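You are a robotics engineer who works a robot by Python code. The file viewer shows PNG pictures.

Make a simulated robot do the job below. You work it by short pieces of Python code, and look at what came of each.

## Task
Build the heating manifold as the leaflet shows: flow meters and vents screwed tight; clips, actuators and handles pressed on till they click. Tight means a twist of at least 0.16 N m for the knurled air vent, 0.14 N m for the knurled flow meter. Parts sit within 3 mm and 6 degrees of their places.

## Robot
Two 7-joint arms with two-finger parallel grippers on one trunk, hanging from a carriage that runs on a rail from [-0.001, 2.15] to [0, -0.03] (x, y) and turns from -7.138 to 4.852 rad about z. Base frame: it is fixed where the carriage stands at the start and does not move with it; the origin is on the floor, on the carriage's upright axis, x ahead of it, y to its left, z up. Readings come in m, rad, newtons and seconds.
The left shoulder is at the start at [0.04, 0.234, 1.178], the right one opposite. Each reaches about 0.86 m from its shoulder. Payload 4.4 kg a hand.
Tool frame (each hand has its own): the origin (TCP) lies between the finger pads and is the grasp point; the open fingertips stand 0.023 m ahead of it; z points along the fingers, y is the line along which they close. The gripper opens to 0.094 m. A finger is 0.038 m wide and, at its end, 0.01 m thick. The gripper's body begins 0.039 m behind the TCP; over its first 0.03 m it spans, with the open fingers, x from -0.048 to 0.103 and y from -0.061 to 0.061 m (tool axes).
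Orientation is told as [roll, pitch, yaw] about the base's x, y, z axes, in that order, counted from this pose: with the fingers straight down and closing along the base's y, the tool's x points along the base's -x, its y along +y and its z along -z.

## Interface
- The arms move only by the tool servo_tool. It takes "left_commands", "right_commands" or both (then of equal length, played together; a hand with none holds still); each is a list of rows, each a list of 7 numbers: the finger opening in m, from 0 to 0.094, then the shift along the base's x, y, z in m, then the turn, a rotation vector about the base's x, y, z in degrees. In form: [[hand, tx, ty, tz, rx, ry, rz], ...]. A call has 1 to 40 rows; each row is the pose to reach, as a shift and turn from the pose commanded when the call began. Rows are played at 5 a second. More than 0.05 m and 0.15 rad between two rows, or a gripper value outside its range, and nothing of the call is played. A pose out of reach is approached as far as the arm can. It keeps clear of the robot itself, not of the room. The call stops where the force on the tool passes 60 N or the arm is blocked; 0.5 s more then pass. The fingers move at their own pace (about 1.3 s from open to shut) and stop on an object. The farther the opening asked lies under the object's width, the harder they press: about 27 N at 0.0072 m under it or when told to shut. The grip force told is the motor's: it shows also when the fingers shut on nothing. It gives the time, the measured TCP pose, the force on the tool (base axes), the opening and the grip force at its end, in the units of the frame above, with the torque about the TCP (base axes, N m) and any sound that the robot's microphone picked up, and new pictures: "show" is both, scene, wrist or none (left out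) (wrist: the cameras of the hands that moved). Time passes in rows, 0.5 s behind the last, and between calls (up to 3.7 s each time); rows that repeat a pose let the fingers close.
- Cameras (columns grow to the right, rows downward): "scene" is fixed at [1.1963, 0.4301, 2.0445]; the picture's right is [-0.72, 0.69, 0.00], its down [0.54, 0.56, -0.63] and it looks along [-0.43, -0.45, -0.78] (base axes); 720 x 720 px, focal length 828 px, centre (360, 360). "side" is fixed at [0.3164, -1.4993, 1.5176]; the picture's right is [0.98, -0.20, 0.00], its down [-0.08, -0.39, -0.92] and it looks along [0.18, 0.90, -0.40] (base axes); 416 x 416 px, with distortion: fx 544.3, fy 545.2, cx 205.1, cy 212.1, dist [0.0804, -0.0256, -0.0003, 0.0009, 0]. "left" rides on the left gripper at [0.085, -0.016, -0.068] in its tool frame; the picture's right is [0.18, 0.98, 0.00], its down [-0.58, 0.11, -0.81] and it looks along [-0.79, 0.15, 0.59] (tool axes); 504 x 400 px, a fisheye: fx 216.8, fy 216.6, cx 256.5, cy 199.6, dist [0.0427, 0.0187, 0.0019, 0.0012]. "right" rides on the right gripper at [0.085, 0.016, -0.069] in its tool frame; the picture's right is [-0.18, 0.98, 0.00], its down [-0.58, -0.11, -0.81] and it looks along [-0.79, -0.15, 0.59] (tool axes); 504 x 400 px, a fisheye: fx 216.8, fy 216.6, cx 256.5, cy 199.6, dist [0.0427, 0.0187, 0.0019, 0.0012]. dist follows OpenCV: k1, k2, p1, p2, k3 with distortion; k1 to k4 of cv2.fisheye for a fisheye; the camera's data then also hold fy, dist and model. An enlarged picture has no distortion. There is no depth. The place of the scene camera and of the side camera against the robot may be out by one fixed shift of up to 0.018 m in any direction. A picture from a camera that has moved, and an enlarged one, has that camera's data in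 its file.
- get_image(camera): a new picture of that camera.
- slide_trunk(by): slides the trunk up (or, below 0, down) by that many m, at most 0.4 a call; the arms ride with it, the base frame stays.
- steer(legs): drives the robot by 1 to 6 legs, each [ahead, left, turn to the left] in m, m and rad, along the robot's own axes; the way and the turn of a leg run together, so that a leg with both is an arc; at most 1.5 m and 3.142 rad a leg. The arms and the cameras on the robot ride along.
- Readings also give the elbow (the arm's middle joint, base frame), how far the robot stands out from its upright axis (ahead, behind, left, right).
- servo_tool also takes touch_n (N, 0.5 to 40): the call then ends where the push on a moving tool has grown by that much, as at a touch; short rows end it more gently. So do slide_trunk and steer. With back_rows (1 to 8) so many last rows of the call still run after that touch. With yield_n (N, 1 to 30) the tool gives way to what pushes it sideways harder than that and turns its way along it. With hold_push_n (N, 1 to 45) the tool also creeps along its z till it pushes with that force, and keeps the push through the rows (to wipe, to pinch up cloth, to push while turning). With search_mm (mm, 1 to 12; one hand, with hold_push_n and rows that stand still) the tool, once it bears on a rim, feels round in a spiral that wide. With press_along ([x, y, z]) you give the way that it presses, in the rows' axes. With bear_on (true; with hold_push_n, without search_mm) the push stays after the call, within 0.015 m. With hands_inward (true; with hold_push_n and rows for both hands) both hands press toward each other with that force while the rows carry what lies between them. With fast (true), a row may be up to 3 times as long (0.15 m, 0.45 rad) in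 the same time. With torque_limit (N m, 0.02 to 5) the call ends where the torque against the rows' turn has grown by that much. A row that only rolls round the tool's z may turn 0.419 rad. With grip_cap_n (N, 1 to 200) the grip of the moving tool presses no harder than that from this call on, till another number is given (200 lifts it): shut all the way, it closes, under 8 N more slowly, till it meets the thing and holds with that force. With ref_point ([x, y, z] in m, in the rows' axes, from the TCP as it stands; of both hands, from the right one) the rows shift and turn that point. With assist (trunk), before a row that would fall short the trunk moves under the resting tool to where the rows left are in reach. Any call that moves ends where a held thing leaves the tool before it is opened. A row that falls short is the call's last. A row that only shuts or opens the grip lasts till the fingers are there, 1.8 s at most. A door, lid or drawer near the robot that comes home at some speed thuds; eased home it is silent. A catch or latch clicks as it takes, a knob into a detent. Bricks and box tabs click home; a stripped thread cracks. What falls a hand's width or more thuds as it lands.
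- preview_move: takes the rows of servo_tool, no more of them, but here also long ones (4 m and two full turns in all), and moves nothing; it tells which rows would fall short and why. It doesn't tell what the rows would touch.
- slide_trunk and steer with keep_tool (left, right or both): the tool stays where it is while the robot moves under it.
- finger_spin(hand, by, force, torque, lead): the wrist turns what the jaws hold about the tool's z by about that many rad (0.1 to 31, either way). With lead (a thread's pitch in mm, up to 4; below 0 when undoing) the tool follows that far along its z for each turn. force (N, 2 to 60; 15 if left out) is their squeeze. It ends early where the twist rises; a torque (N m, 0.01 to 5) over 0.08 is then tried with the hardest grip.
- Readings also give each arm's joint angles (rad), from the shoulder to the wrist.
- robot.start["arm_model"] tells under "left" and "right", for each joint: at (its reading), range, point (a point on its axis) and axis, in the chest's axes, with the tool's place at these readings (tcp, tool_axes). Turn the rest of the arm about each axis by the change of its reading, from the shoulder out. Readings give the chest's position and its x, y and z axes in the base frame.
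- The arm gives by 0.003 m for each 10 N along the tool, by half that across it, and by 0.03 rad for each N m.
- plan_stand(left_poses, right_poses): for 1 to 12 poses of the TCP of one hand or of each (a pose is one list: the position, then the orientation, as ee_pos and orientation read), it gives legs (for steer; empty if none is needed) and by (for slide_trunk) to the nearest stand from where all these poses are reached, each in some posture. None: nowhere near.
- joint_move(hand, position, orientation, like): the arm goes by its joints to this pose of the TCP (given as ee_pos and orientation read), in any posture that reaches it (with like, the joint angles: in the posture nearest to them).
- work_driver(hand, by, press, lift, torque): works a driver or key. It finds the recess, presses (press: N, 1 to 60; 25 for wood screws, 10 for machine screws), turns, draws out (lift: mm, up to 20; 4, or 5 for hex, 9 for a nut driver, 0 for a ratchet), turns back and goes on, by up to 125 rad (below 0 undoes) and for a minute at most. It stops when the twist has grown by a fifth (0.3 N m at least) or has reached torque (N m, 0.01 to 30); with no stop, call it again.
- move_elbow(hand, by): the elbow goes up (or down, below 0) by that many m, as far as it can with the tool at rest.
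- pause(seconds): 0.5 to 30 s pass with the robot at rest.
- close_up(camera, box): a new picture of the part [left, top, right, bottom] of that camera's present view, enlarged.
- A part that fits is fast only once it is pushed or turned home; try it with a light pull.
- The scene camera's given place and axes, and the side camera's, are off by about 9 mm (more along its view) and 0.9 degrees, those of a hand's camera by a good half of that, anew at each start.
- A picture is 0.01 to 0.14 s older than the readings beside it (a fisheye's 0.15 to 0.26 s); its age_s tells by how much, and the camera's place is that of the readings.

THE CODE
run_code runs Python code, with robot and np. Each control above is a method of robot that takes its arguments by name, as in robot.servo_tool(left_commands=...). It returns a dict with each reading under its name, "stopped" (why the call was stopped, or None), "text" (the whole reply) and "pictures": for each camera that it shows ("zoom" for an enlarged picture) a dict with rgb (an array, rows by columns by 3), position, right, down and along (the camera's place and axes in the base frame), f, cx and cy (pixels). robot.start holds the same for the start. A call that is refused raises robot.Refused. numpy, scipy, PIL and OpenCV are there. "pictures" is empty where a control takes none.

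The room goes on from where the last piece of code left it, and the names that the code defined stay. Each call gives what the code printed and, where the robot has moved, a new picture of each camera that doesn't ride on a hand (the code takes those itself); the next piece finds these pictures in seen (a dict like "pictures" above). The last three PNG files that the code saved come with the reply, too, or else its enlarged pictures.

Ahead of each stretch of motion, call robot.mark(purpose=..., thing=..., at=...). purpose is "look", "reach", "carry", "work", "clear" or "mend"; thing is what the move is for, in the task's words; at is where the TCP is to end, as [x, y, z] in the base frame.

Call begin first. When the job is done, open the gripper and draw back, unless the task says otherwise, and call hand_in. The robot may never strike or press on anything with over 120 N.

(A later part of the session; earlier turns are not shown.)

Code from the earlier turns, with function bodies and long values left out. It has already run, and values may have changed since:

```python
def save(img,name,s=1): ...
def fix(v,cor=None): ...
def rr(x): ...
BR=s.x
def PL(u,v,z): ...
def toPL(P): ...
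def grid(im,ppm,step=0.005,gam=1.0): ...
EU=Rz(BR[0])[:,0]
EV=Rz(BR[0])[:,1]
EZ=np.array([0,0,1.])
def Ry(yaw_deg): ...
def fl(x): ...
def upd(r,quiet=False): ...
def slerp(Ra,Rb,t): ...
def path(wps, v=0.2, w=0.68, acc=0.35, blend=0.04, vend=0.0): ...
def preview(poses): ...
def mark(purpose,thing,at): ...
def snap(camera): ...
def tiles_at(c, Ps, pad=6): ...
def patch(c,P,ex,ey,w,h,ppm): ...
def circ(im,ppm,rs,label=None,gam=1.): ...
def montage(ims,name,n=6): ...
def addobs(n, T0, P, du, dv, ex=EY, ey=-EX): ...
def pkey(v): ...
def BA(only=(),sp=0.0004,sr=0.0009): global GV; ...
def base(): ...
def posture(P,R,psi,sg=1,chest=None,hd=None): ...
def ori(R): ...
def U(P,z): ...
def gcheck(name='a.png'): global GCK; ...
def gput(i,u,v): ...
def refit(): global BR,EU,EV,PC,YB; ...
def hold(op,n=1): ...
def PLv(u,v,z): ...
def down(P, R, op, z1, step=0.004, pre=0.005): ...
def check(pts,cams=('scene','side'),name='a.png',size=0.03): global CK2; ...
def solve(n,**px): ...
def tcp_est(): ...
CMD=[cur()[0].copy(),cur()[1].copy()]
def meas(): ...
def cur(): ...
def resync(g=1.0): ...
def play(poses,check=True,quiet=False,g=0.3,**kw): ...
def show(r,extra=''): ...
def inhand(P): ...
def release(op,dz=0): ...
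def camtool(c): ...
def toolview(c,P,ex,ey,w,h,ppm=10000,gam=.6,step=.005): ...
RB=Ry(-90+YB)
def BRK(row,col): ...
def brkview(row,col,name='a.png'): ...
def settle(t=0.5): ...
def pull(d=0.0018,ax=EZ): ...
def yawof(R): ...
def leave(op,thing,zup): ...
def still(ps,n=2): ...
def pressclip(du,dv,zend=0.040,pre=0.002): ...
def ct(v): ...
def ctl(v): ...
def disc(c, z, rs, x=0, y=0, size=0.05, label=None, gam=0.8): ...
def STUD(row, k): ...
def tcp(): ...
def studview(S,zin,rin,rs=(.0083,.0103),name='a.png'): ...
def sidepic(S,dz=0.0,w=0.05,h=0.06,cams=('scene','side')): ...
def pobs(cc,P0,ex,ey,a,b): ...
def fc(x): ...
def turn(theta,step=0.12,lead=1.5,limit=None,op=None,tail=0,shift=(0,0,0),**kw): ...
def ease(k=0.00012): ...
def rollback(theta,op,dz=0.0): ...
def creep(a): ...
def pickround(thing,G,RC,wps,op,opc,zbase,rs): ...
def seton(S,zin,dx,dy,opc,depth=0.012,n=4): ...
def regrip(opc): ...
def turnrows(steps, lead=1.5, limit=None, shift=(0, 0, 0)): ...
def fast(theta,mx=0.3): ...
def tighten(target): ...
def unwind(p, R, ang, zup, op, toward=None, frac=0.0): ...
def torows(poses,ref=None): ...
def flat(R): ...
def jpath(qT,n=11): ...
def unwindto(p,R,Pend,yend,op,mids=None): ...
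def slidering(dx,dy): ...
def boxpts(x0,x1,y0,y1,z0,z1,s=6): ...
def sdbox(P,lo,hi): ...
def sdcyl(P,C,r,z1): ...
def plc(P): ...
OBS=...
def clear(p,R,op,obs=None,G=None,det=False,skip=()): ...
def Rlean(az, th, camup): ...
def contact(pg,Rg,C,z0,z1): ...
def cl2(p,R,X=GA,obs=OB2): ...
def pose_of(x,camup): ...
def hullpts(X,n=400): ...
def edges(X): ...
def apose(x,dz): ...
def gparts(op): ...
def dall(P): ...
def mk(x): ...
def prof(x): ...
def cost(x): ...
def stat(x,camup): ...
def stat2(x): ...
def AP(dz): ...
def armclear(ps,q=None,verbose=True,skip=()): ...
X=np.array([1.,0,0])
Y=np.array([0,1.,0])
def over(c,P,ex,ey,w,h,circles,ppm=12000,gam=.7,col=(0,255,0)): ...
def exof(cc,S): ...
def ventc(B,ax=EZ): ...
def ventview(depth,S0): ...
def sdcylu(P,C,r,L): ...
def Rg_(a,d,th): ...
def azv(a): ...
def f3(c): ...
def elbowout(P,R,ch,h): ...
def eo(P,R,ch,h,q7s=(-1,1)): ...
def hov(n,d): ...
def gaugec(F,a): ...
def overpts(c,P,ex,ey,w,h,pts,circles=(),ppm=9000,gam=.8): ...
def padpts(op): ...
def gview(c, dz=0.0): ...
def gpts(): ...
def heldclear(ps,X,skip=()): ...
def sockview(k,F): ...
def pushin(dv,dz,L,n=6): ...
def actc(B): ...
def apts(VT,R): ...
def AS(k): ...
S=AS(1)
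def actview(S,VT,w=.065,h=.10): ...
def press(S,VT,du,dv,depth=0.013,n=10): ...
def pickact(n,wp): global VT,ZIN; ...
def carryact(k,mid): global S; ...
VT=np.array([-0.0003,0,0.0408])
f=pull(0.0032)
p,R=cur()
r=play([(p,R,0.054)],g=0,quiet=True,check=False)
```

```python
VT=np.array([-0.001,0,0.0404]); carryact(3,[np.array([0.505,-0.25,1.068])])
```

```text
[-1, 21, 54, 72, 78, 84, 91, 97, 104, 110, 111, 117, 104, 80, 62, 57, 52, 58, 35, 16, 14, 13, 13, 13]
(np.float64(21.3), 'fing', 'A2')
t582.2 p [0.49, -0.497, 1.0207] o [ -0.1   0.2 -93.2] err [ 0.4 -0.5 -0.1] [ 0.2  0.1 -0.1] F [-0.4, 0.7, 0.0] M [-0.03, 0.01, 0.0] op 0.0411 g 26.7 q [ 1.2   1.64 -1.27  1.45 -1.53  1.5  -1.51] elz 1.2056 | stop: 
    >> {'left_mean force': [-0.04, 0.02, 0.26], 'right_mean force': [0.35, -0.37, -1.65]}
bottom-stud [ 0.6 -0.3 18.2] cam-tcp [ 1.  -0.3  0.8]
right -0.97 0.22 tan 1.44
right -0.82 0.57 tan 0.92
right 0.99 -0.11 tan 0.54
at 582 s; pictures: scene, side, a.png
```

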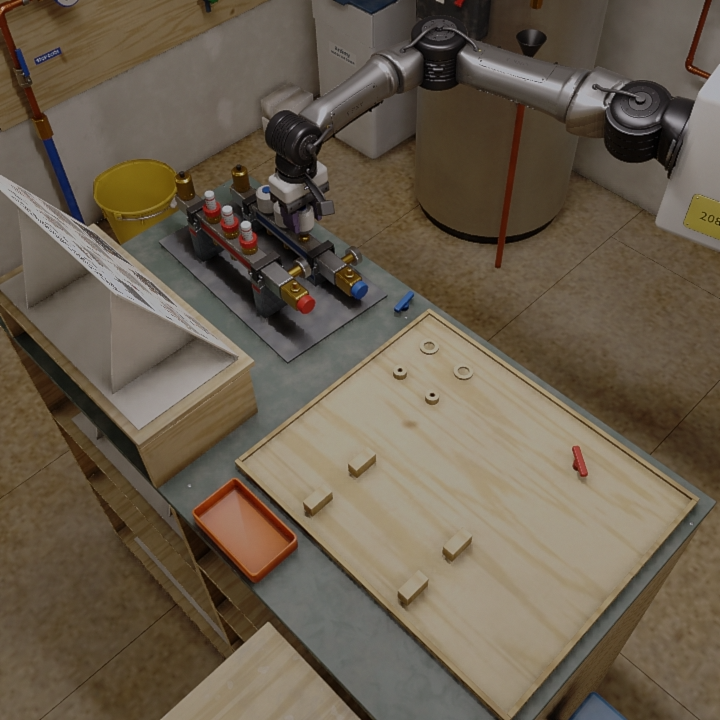

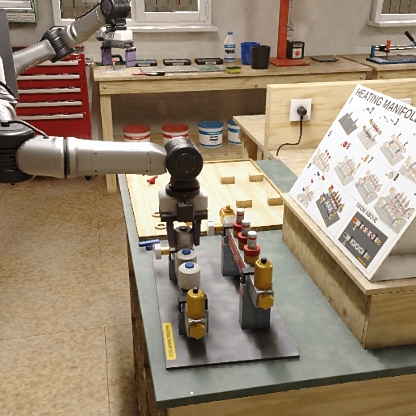

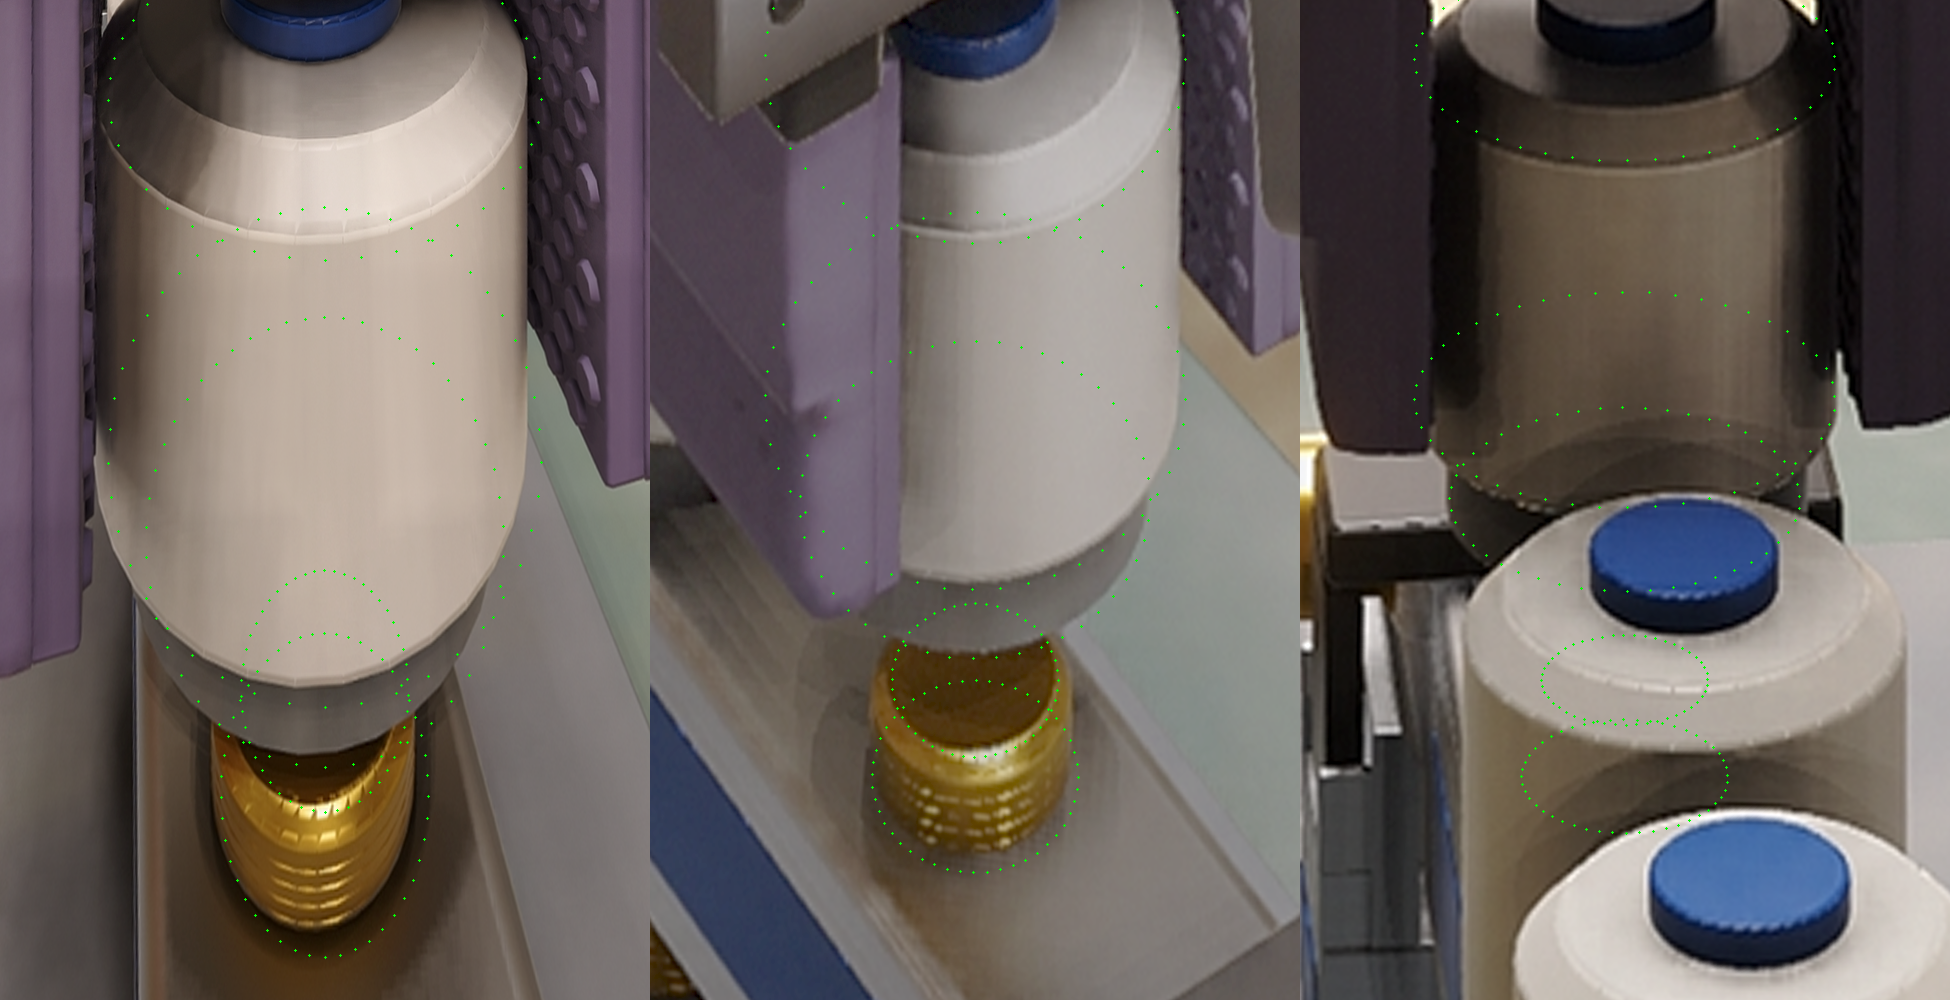

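```python
mark('work','actuator',cur()[0]-EZ*0.027)
r=press(S,VT,-0.15,-0.2,depth=0.016,n=9); assert r.get('heard')=='snap' and r['stopped']
f=pull(); assert f<-2.5
p,R=cur(); mark('clear','actuator',U(p,1.06)); r=play([(p,R,0.054)],g=0,quiet=True,check=False)
OBS['A3']=lambda P:sdcyl(P,AS(3),.021,1.005)
sc=snap('scene'); sd=snap('side')
HB=np.array([0.4355,-0.287,0.8996]); HR=np.array([0.487,0.16,0.909])
ims=[]
for P in(HB,HR):
    ims.append(grid(patch(sc,P,X,Y,0.08,0.08,8000)[0],8000,gam=.6)); ims.append(grid(patch(sd,P,X,EZ,0.08,0.08,8000)[0],8000,gam=.8))
montage(ims,'a.png',2)
```

```text
t584.7 p [0.49, -0.4961, 0.9915] o [ -0.1   0.2 -93.2] err [0.5 0.7 0. ] [ 0.2  0.1 -0. ] F [-0.2, 0.6, -1.3] M [0.03, -0.03, 0.0] op 0.0411 g 27.4 q [ 1.15  1.63 -1.31  1.44 -1.52  1.42 -1.51] elz 1.2006 | stop: stopped in row 9 (right hand): the force on the tool changed by as much as was asked; the commanded pose now l
    >> {'heard': 'snap'}
bottom below top 11.3 snap
pull: F [1.65, 0.04, -4.99] moved 2.2 mm None None
at 587 s; pictures: scene, side, a.png
```

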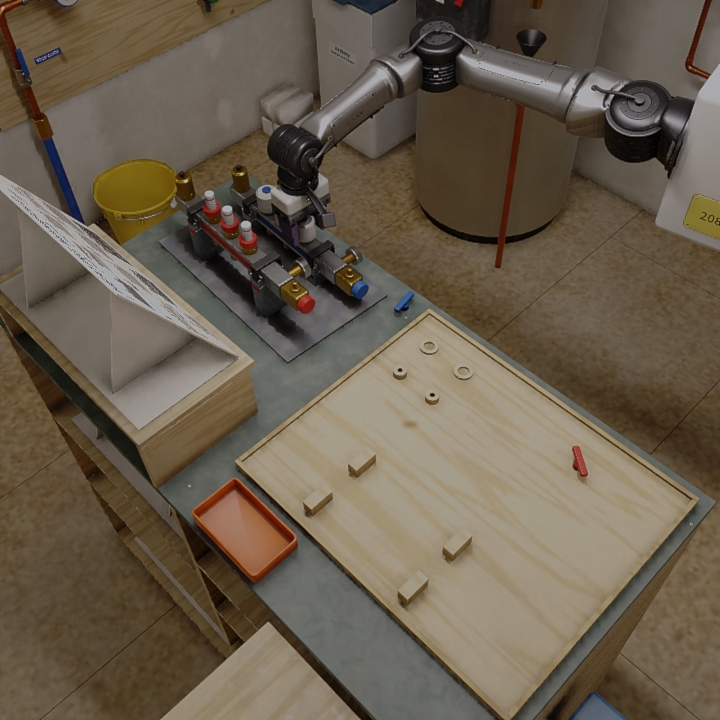

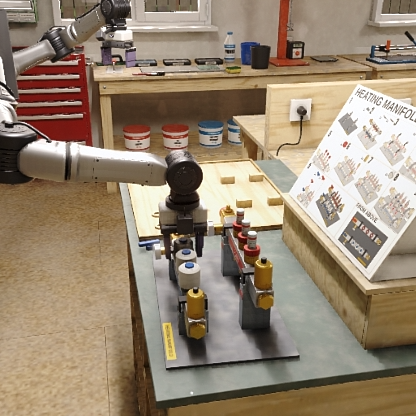

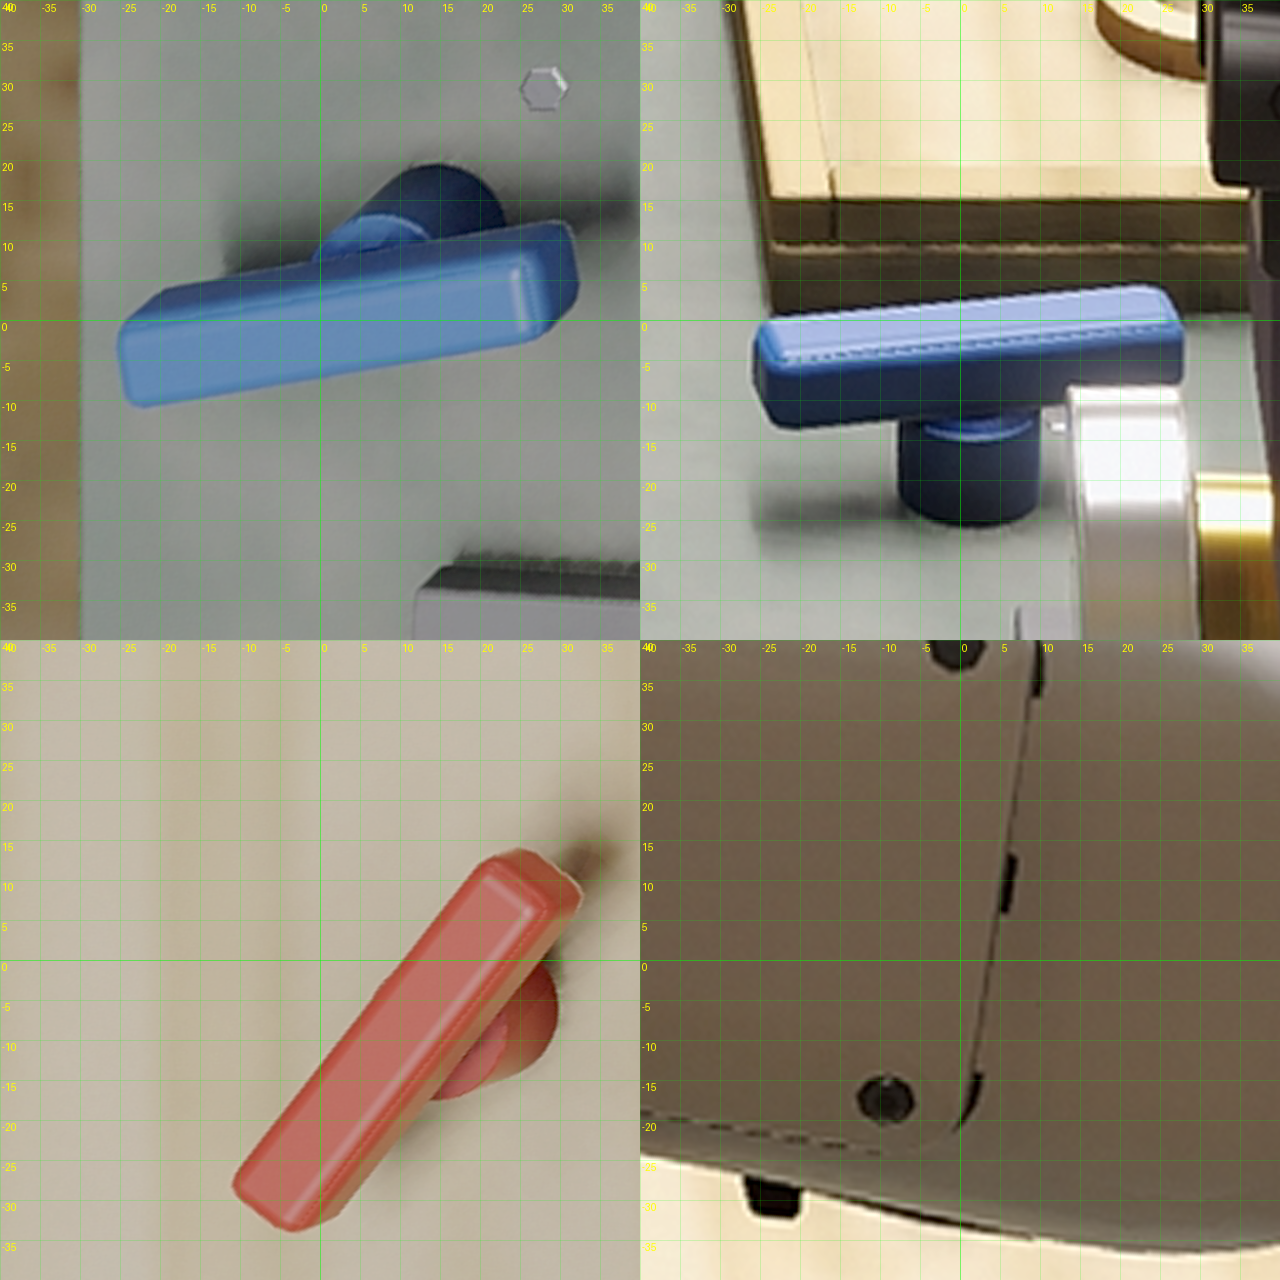

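```python
def hpts(C,az,L=0.0265,W=0.0052,H=0.0095):
    e=azv(az); f=np.cross(EZ,e); o=[]
    for z in(-0.001,-H):
        o+=[C+e*s+f*w+EZ*z for w in(-W,W) for s in np.linspace(-L,L,23)]+[C+e*s+f*w+EZ*z for s in(-L,L) for w in np.linspace(-W,W,5)]
    return np.array(o)
HB=np.array([0.4362,-0.2882,0.8996]); AB=9.8; HR=np.array([0.4957,0.1497,0.9088]); AR=52.3
def hc(C): return [(C-EZ*.0216,.0087),(C-EZ*.011,.0087)]
SPN={0:PL(BR[1]+0.001,BR[3]+.186,0.9703),1:PL(BR[2]+0.001,BR[3]+.186,1.0206)}
def spc(P): return [(P,.003),(P-EZ*.001,.004),(P-EZ*.010,.004),(P-EZ*.010,.008)]
ims=[overpts(sc,HB,X,Y,.07,.06,hpts(HB,AB),hc(HB),ppm=9000,gam=.6),overpts(sd,HB-EZ*.008,X,EZ,.07,.06,hpts(HB,AB),hc(HB),ppm=9000),overpts(sc,HR,X,Y,.07,.06,hpts(HR,AR),hc(HR),ppm=9000,gam=.6)]
montage(ims,'a.png',3)
ims=[over(cc,SPN[k]-EZ*.006,exof(cc,SPN[k]),EZ,.03,.036,spc(SPN[k]),ppm=16000,gam=.7) for k in(0,1) for cc in(sc,sd)]
montage(ims,'b.png',4)
```

```text
at 587 s; pictures: a.png, b.png
```

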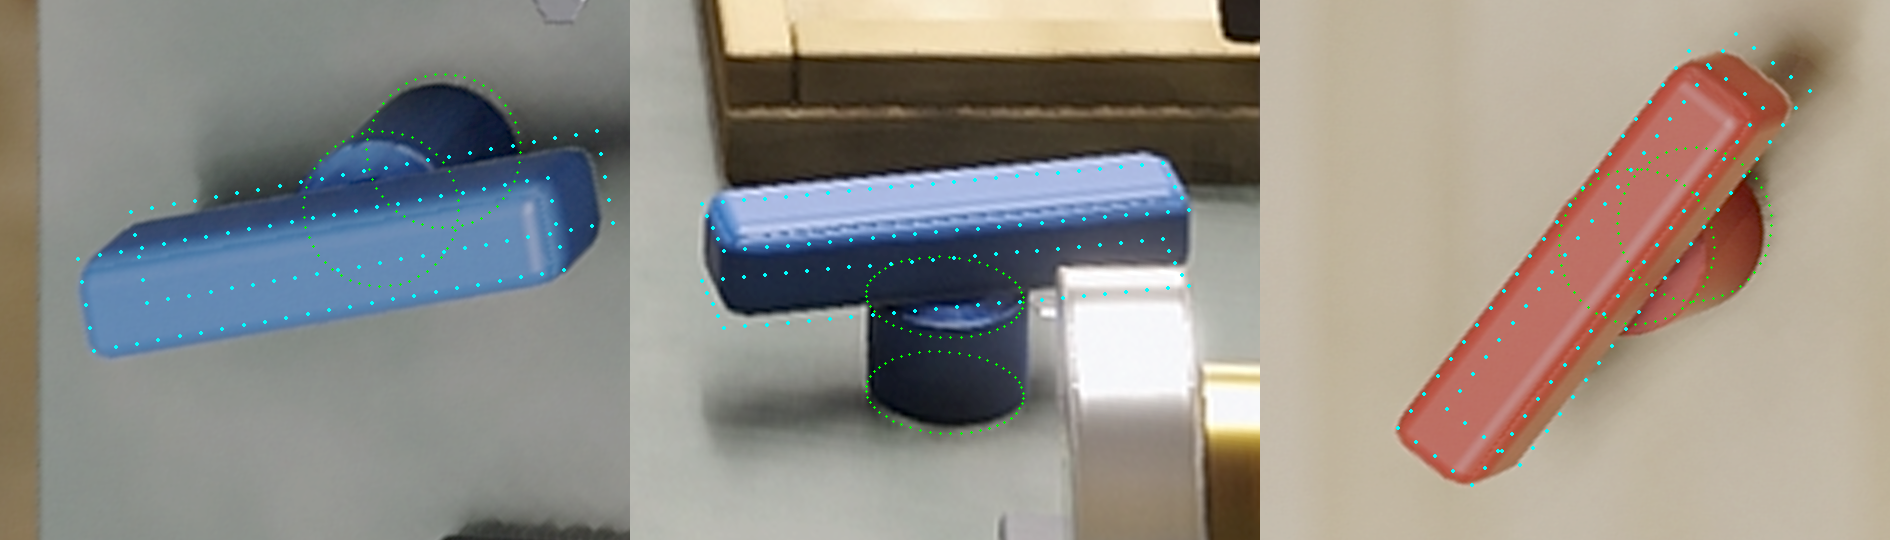

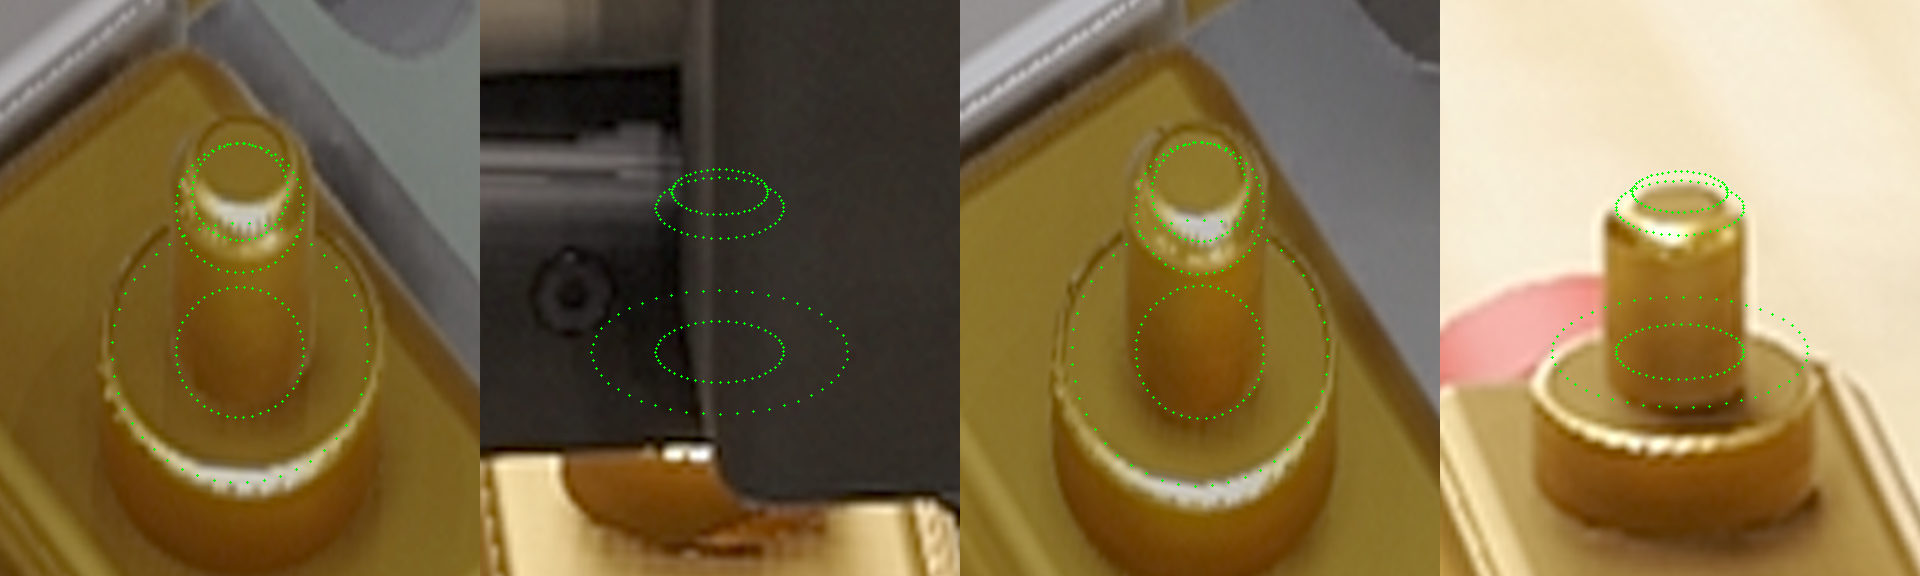

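```python
SPN={0:PL(BR[1]+0.0003,BR[3]+.1853,0.9705),1:PL(BR[2]+0.0006,BR[3]+.1853,1.0206)}
HB=np.array([0.4360,-0.2886,0.8998]); HR=np.array([0.4955,0.1492,0.9088])
def pickh(C,az,thing,wp):
    RH=Ry(az-180); Gp=C+EZ*0.016; mark('reach',thing,Gp)
    ps=path([(a,slerp(cur()[1],RH,f),op,b) for a,f,op,b in wp]+[(Gp+EZ*0.06,RH,0.028,.03),(Gp,RH,0.026)],v=0.22,acc=0.3)
    print(len(ps),min(clear(*a,skip=('hb','table','tray')) for a in ps[2:]))
    r=play(ps+[(Gp,RH,0.026),(Gp,RH,0.0),(Gp,RH,0.0)],g=0.2)
    c,p=tcp(); pc,Rc=camtool(c); dz=p[2]-C[2]; print('top below tcp',dz*1000)
    Ct=pc+Rc@np.array([0,0,dz]); aa=np.degrees(np.arctan2(Rc[1,0],Rc[0,0]))
    save(overpts(c,Ct,Rc[:,1],Rc[:,0],.05,.075,hpts(Ct,aa,L=.026,W=.005,H=.008),[(Ct-EZ*.0212,.0087)],ppm=12000),'a.png')
p,R=cur()
pickh(HB,AB,'blue handle',[(U(p,1.058),0,0.054,.03),(np.array([0.46,-0.38,1.05]),0.6,0.04,.06)])
```

```text
17 (np.float64(6.4), 'body', 'ret')
t591.5 p [0.4362, -0.2883, 0.9186] o [   0.3   -0.2 -170.3] err [0.2 0.3 2.8] [-0.3  0.2 -0.1] F [-0.6, 0.3, 0.0] M [-0.04, -0.02, 0.02] op 0.0111 g 26.9 q [ 0.96  1.58 -1.33  2.06 -1.75  1.25  0.54] elz 1.19 | stop: 
    >> {'left_mean force': [-0.11, 0.16, 0.17], 'right_mean force': [-0.08, 0.0, -0.15]}
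top below tcp 17.488659123712335
at 592 s; pictures: scene, side, a.png
```

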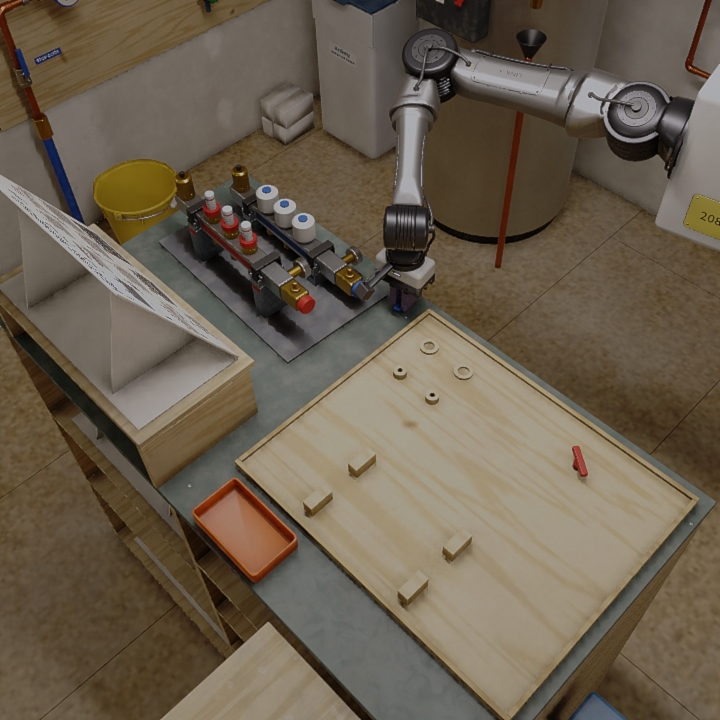

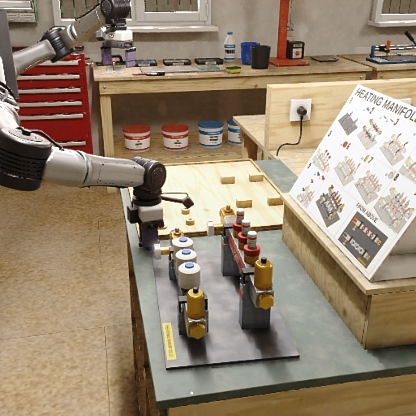

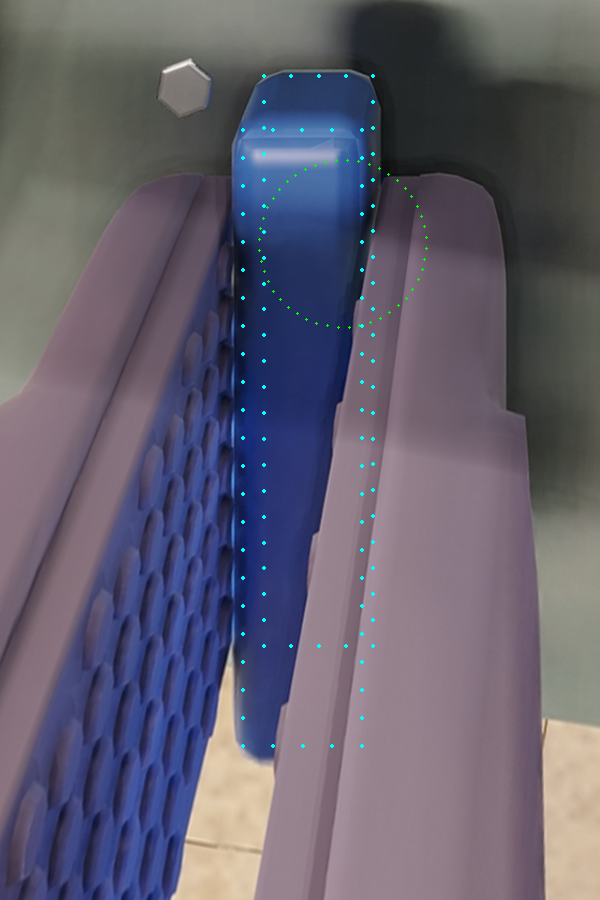

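```python
del OBS['hb']; CMD[0]=CMD[0]+EZ*0.0008
def hpt(VT): return np.array([[x,y,VT[2]-0.013] for x in(-.026,0,.026) for y in(-.006,.006)]+[[.009*np.cos(a),.009*np.sin(a),VT[2]] for a in np.linspace(0,6.28,9)])
def hview(S,VT):
    c,p=tcp(); sc=snap('scene'); sd=snap('side'); B=p+cur()[1]@VT; print('bottom-spindle',np.round(toPL(B)*1000-toPL(S)*1000,1),'cam-tcp',np.round((camtool(c)[0]-p)*1000,1))
    Bd=U(S,B[2]); cs=[(Bd,.0087),(Bd+EZ*.011,.0087),(S,.003),(S-EZ*.011,.0043),(S-EZ*.011,.0085)]; Q=S+EZ*0.003
    montage([over(cc,Q,exof(cc,S),EZ,.04,.062,cs,ppm=15000,gam=g) for cc,g in((c,.8),(sc,.6),(sd,.8))],'a.png',3)
    for cc in(c,sc,sd): e=exof(cc,S); d=fix(cc)['position']-S; print('right',round(e@EU,2),round(e@EV,2),'tan',round(d[2]/np.hypot(d[0],d[1]),2))
def carryh(k,thing,wp):
    global S
    p,R=cur(); S=SPN[k]; H=S+EZ*0.011-RB@VT
    ps=still(path([(a,slerp(R,RB,f),0.0,b) for a,f,b in wp]+[(H+EZ*0.03,RB,0.0,.025),(H,RB,0.0)],v=0.22)); heldclear(ps,hpt(VT)); print([float(clear(a,b,0.011)[0]) for a,b,_ in ps])
    hc_=[min(f(p_+hpt(VT)@R_.T).min() for f in OBS.values()) for p_,R_,_ in ps[2:]]; assert min(hc_)>0.007
    mark('carry',thing,H-EZ*0.022); r=play(ps); hview(S,VT)
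VT=np.array([0,0,0.0383]); p,R=cur()
carryh(0,'blue handle',[(U(p,1.035),0.3,.05)])
```

```text
[7, 24, 45, 51, 57, 56, 52, 50, 45, 39, 38, 39, 29, 16, 11, 11, 11]
[9.9, 25.6, 34.6, 45.0, 60.8, 65.0, 63.5, 56.3, 51.8, 51.4, 53.3, 54.8, 44.1, 30.7, 25.8, 25.8, 25.8]
t595.0 p [0.497, -0.3675, 1.0197] o [  0.2   0.1 -93.3] err [ 0.3 -0.  -0.1] [ 0.1 -0.2 -0.2] F [0.3, -0.1, 1.0] M [-0.01, 0.04, 0.02] op 0.0111 g 26.9 q [ 1.05  1.58 -1.1   1.78 -1.57  1.52 -1.12] elz 1.198 | stop: 
    >> {'left_mean force': [-0.17, 0.17, 0.17], 'right_mean force': [0.43, 0.14, -0.23]}
bottom-spindle [ 0.4 -0.2 11.4] cam-tcp [ 0.7 -0.6  1.3]
right -0.98 0.22 tan 1.36
right -0.78 0.63 tan 1.01
right 1.0 -0.09 tan 0.47
at 595 s; pictures: scene, side, a.png
```

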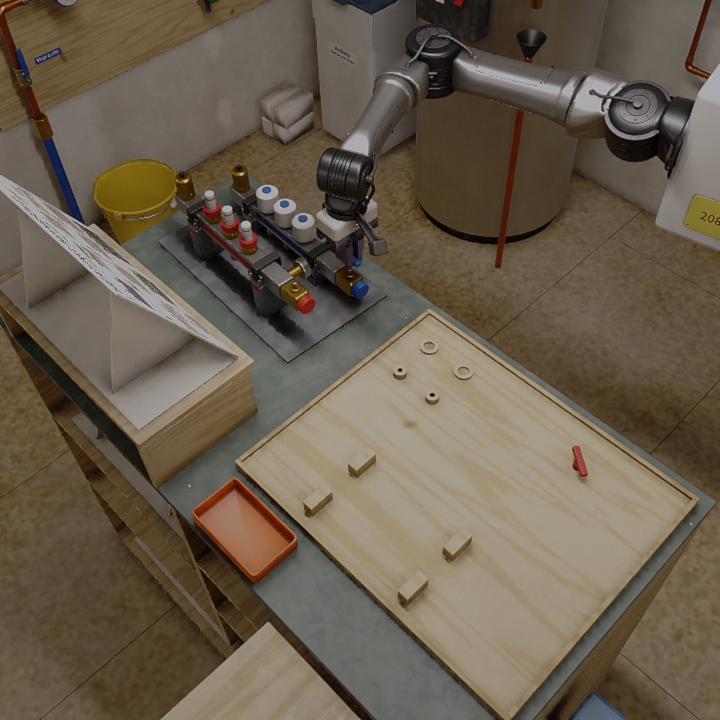

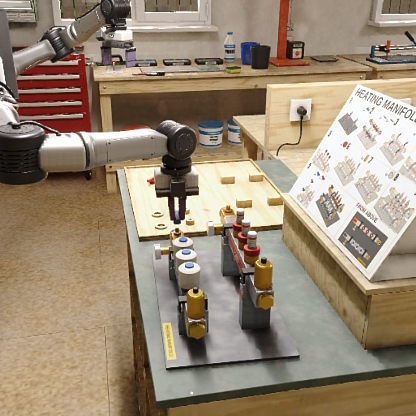

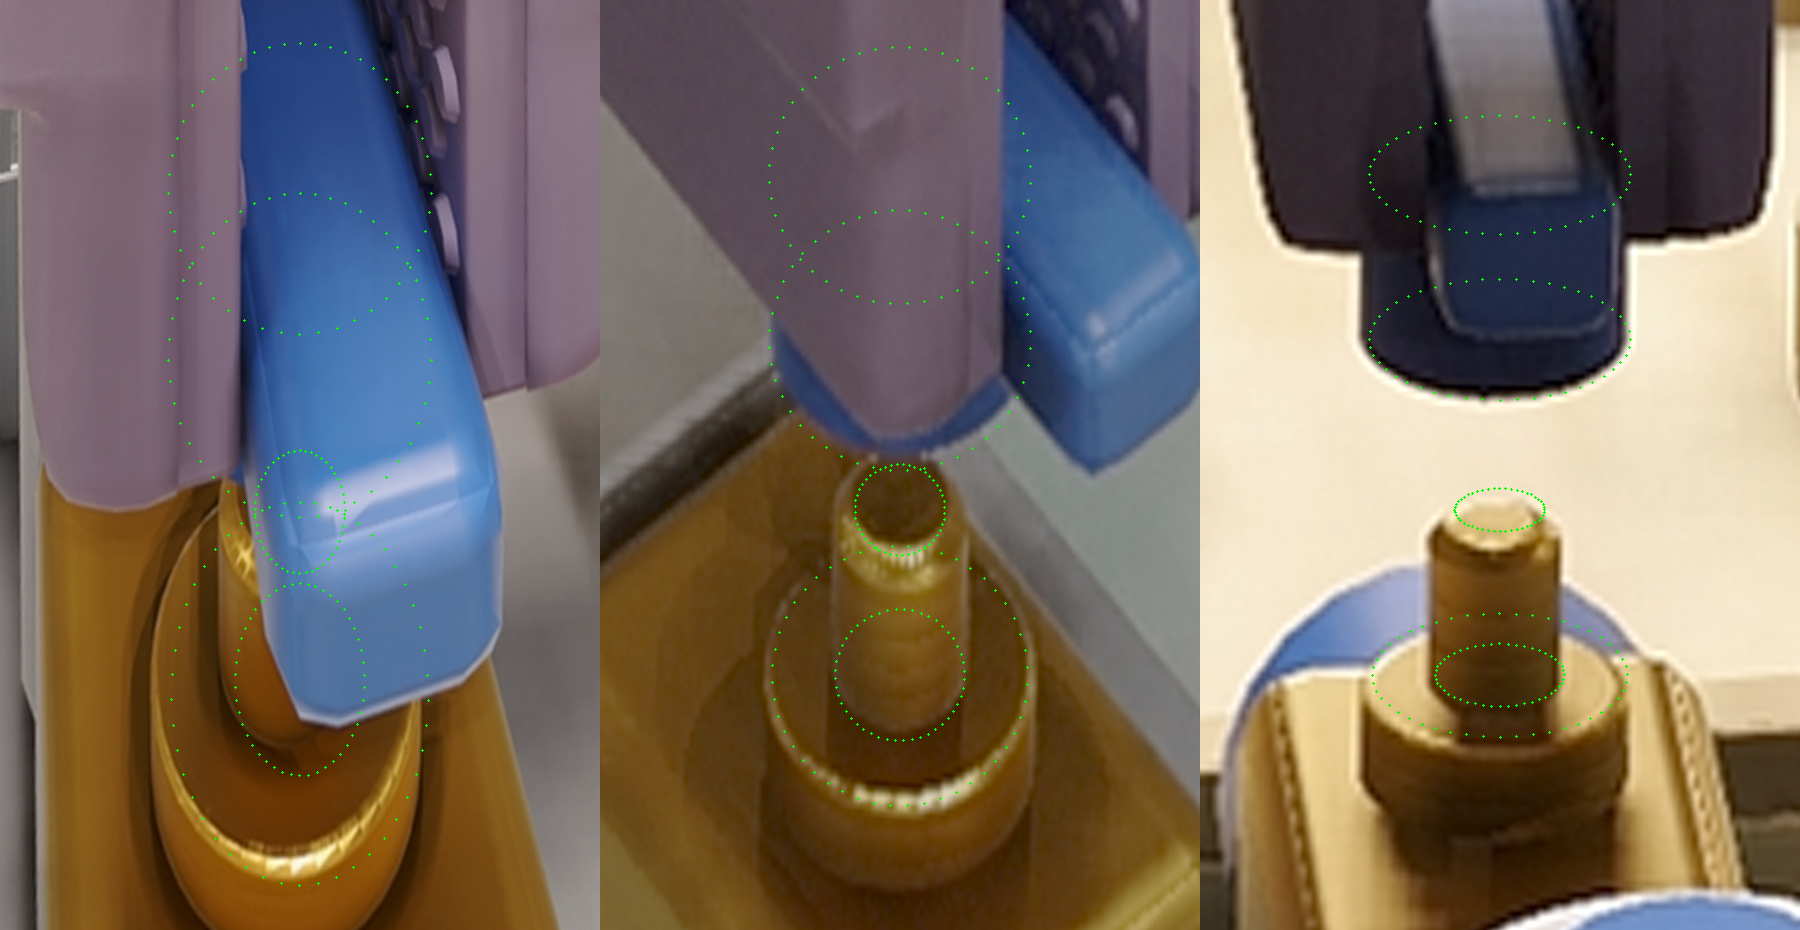

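```python
mark('work','blue handle',cur()[0]-EZ*0.0225)
r=press(S,VT,0.0,-0.3,depth=0.017,n=9)
if r.get('heard')=='snap' and r['stopped']: f=pull()
hview(S,VT)
```

```text
t597.2 p [0.4958, -0.3675, 0.9978] o [  0.2  -0.2 -93.2] err [-1.   0.3  0. ] [-0.2 -0.1 -0. ] F [0.3, 0.3, 1.1] M [-0.07, -0.03, 0.0] op 0.0111 g 27.0 q [ 1.01  1.58 -1.12  1.78 -1.59  1.46 -1.11] elz 1.1974 | stop: stopped in row 8 (right hand): the force on the tool changed by as much as was asked; the commanded pose now l
    >> {'heard': 'snap'}
bottom below top 11.0 snap
pull: F [0.52, -0.74, -4.15] moved 0.1 mm None None
bottom-spindle [ -0.3  -0.3 -10.1] cam-tcp [ 0.  -0.2 -1. ]
right -0.98 0.21 tan 1.08
right -0.78 0.63 tan 1.01
right 1.0 -0.09 tan 0.47
at 598 s; pictures: scene, side, a.png
```

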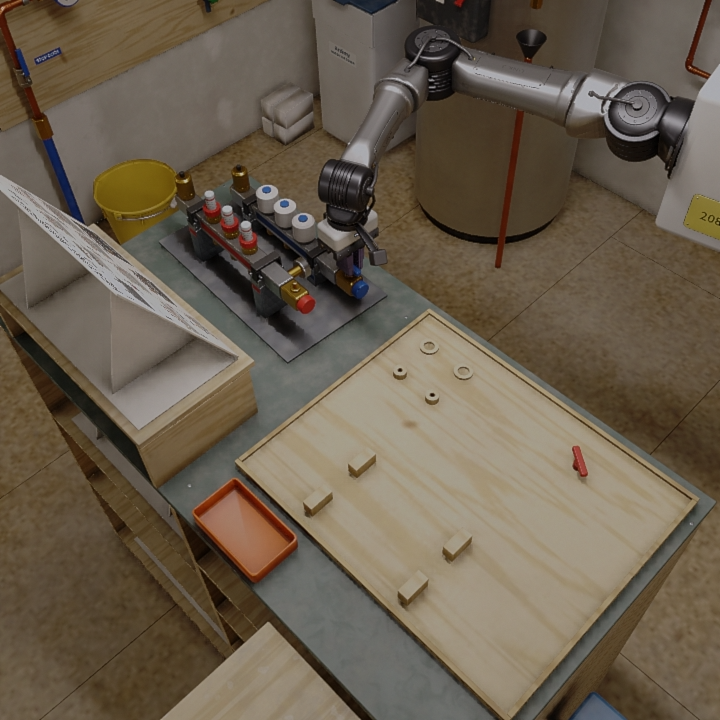

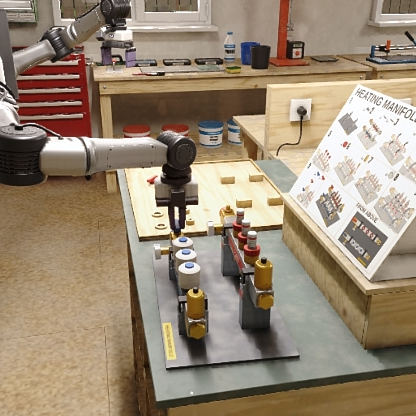

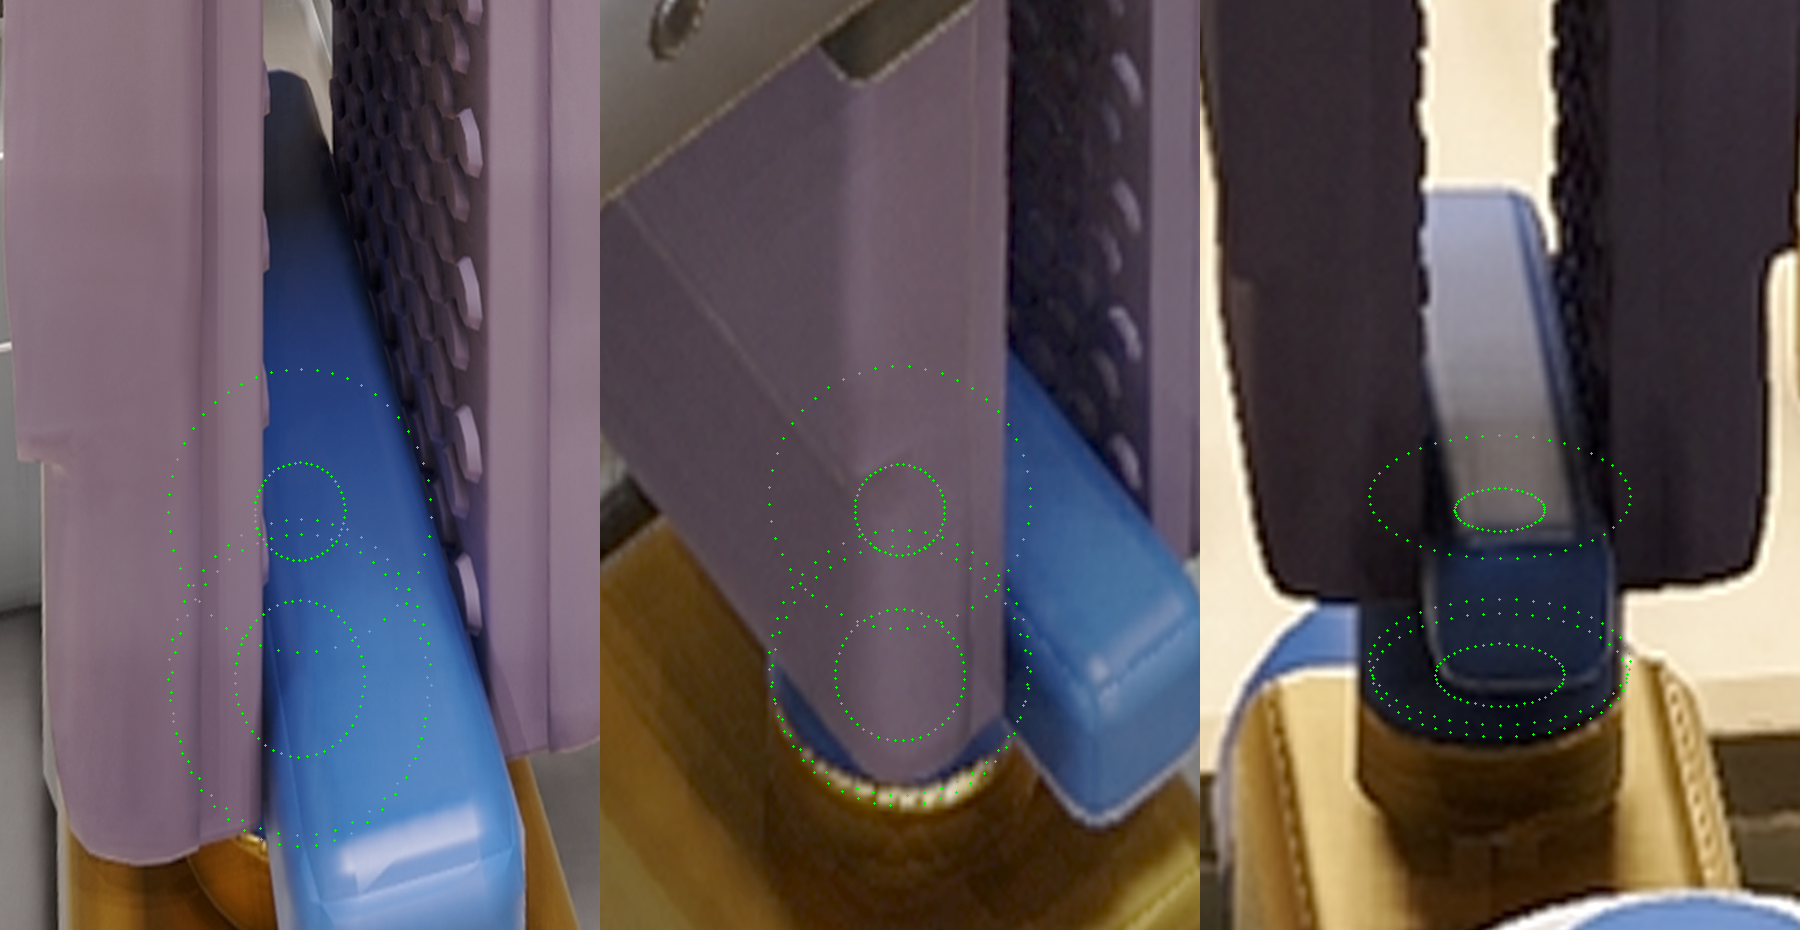

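```python
p,R=cur(); mark('clear','blue handle',U(p,1.04)); r=play([(p,R,0.026)],g=0,quiet=True,check=False)
OBS['HB']=lambda P:sdbox(plc(P),[BR[1]-.006,BR[3]+.159,0.96],[BR[1]+.006,BR[3]+.212,0.981])
pickh(HR,AR,'red handle',[(U(p,1.045),0,0.026,.03),(np.array([0.495,-0.1,1.025]),0.6,0.028,.08)])
```

```text
19 (np.float64(37.9), 'fing', 'HB')
t604.2 p [0.4949, 0.1488, 0.924] o [  -0.2    0.2 -127.5] err [-0.6 -0.4 -0.8] [ 0.3 -0.   0.2] F [0.0, -0.1, 0.2] M [0.01, -0.02, 0.01] op 0.0107 g 26.6 q [ 1.18  0.45 -1.39  1.76 -1.91  1.64  0.55] elz 1.0739 | stop: 
    >> {'left_mean force': [-0.2, -0.09, 0.08], 'right_mean force': [0.09, 0.18, 0.04]}
top below tcp 15.624505159119728
at 604 s; pictures: scene, side, a.png
```

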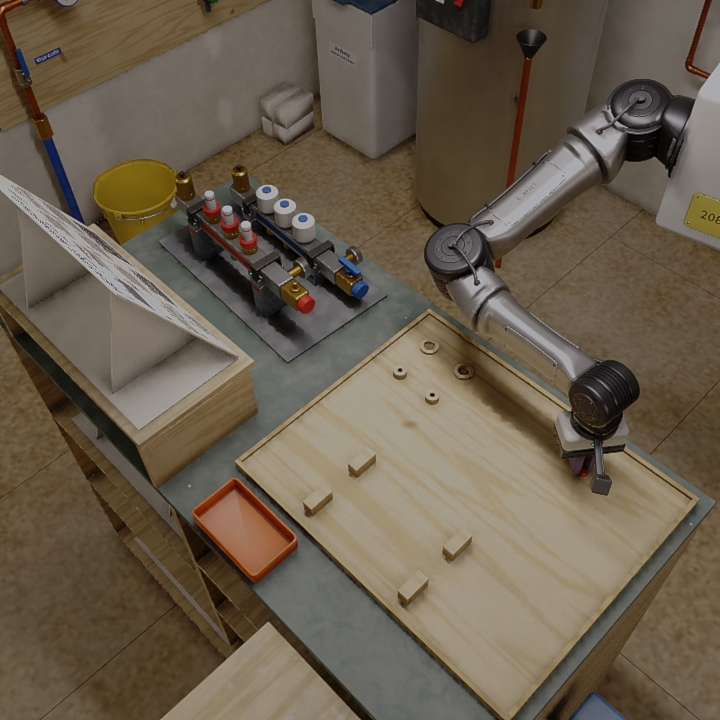

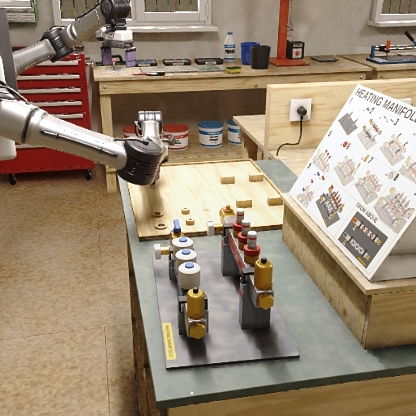

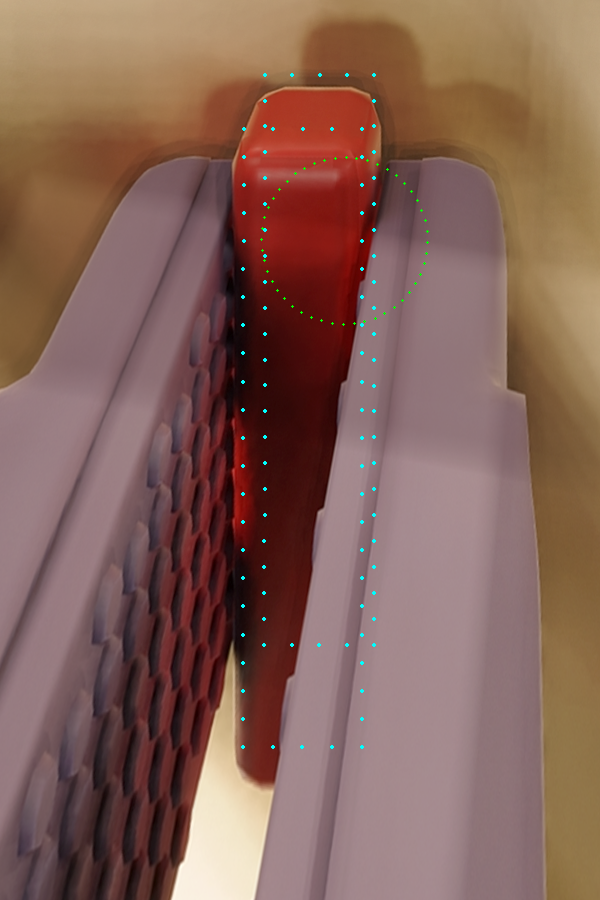

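```python
VT=np.array([-0.0005,0,0.0364]); p,R=cur()
carryh(1,'red handle',[(U(p,1.0),0.1,.05),(np.array([0.60,-0.25,1.10]),1.0,.08)])
```

```text
[0, 19, 50, 77, 87, 97, 107, 117, 127, 135, 140, 121, 93, 71, 56, 41, 30, 16, 11, 11, 11]
[13.1, 32.7, 63.9, 90.0, 100.5, 110.4, 120.2, 130.1, 139.9, 145.6, 153.2, 125.9, 98.5, 78.1, 60.7, 54.3, 42.8, 29.0, 24.0, 24.0, 24.0]
t608.5 p [0.6171, -0.3739, 1.0689] o [  0.1  -0.2 -93.2] err [ 0.1 -0.3  0.9] [-0.2 -0.  -0. ] F [0.0, -0.1, 0.1] M [0.01, -0.02, 0.04] op 0.0107 g 27.1 q [ 1.34  1.24 -1.15  1.29 -1.7   1.74 -1.3 ] elz 1.182 | stop: 
    >> {'left_mean force': [0.02, 0.1, -0.26], 'right_mean force': [0.22, 0.05, -0.13]}
bottom-spindle [ 0.3  0.2 11.6] cam-tcp [0.7 1.1 0.5]
right -0.98 0.21 tan 1.29
right -0.84 0.55 tan 1.03
right 0.98 -0.19 tan 0.42
at 609 s; pictures: scene, side, a.png
```

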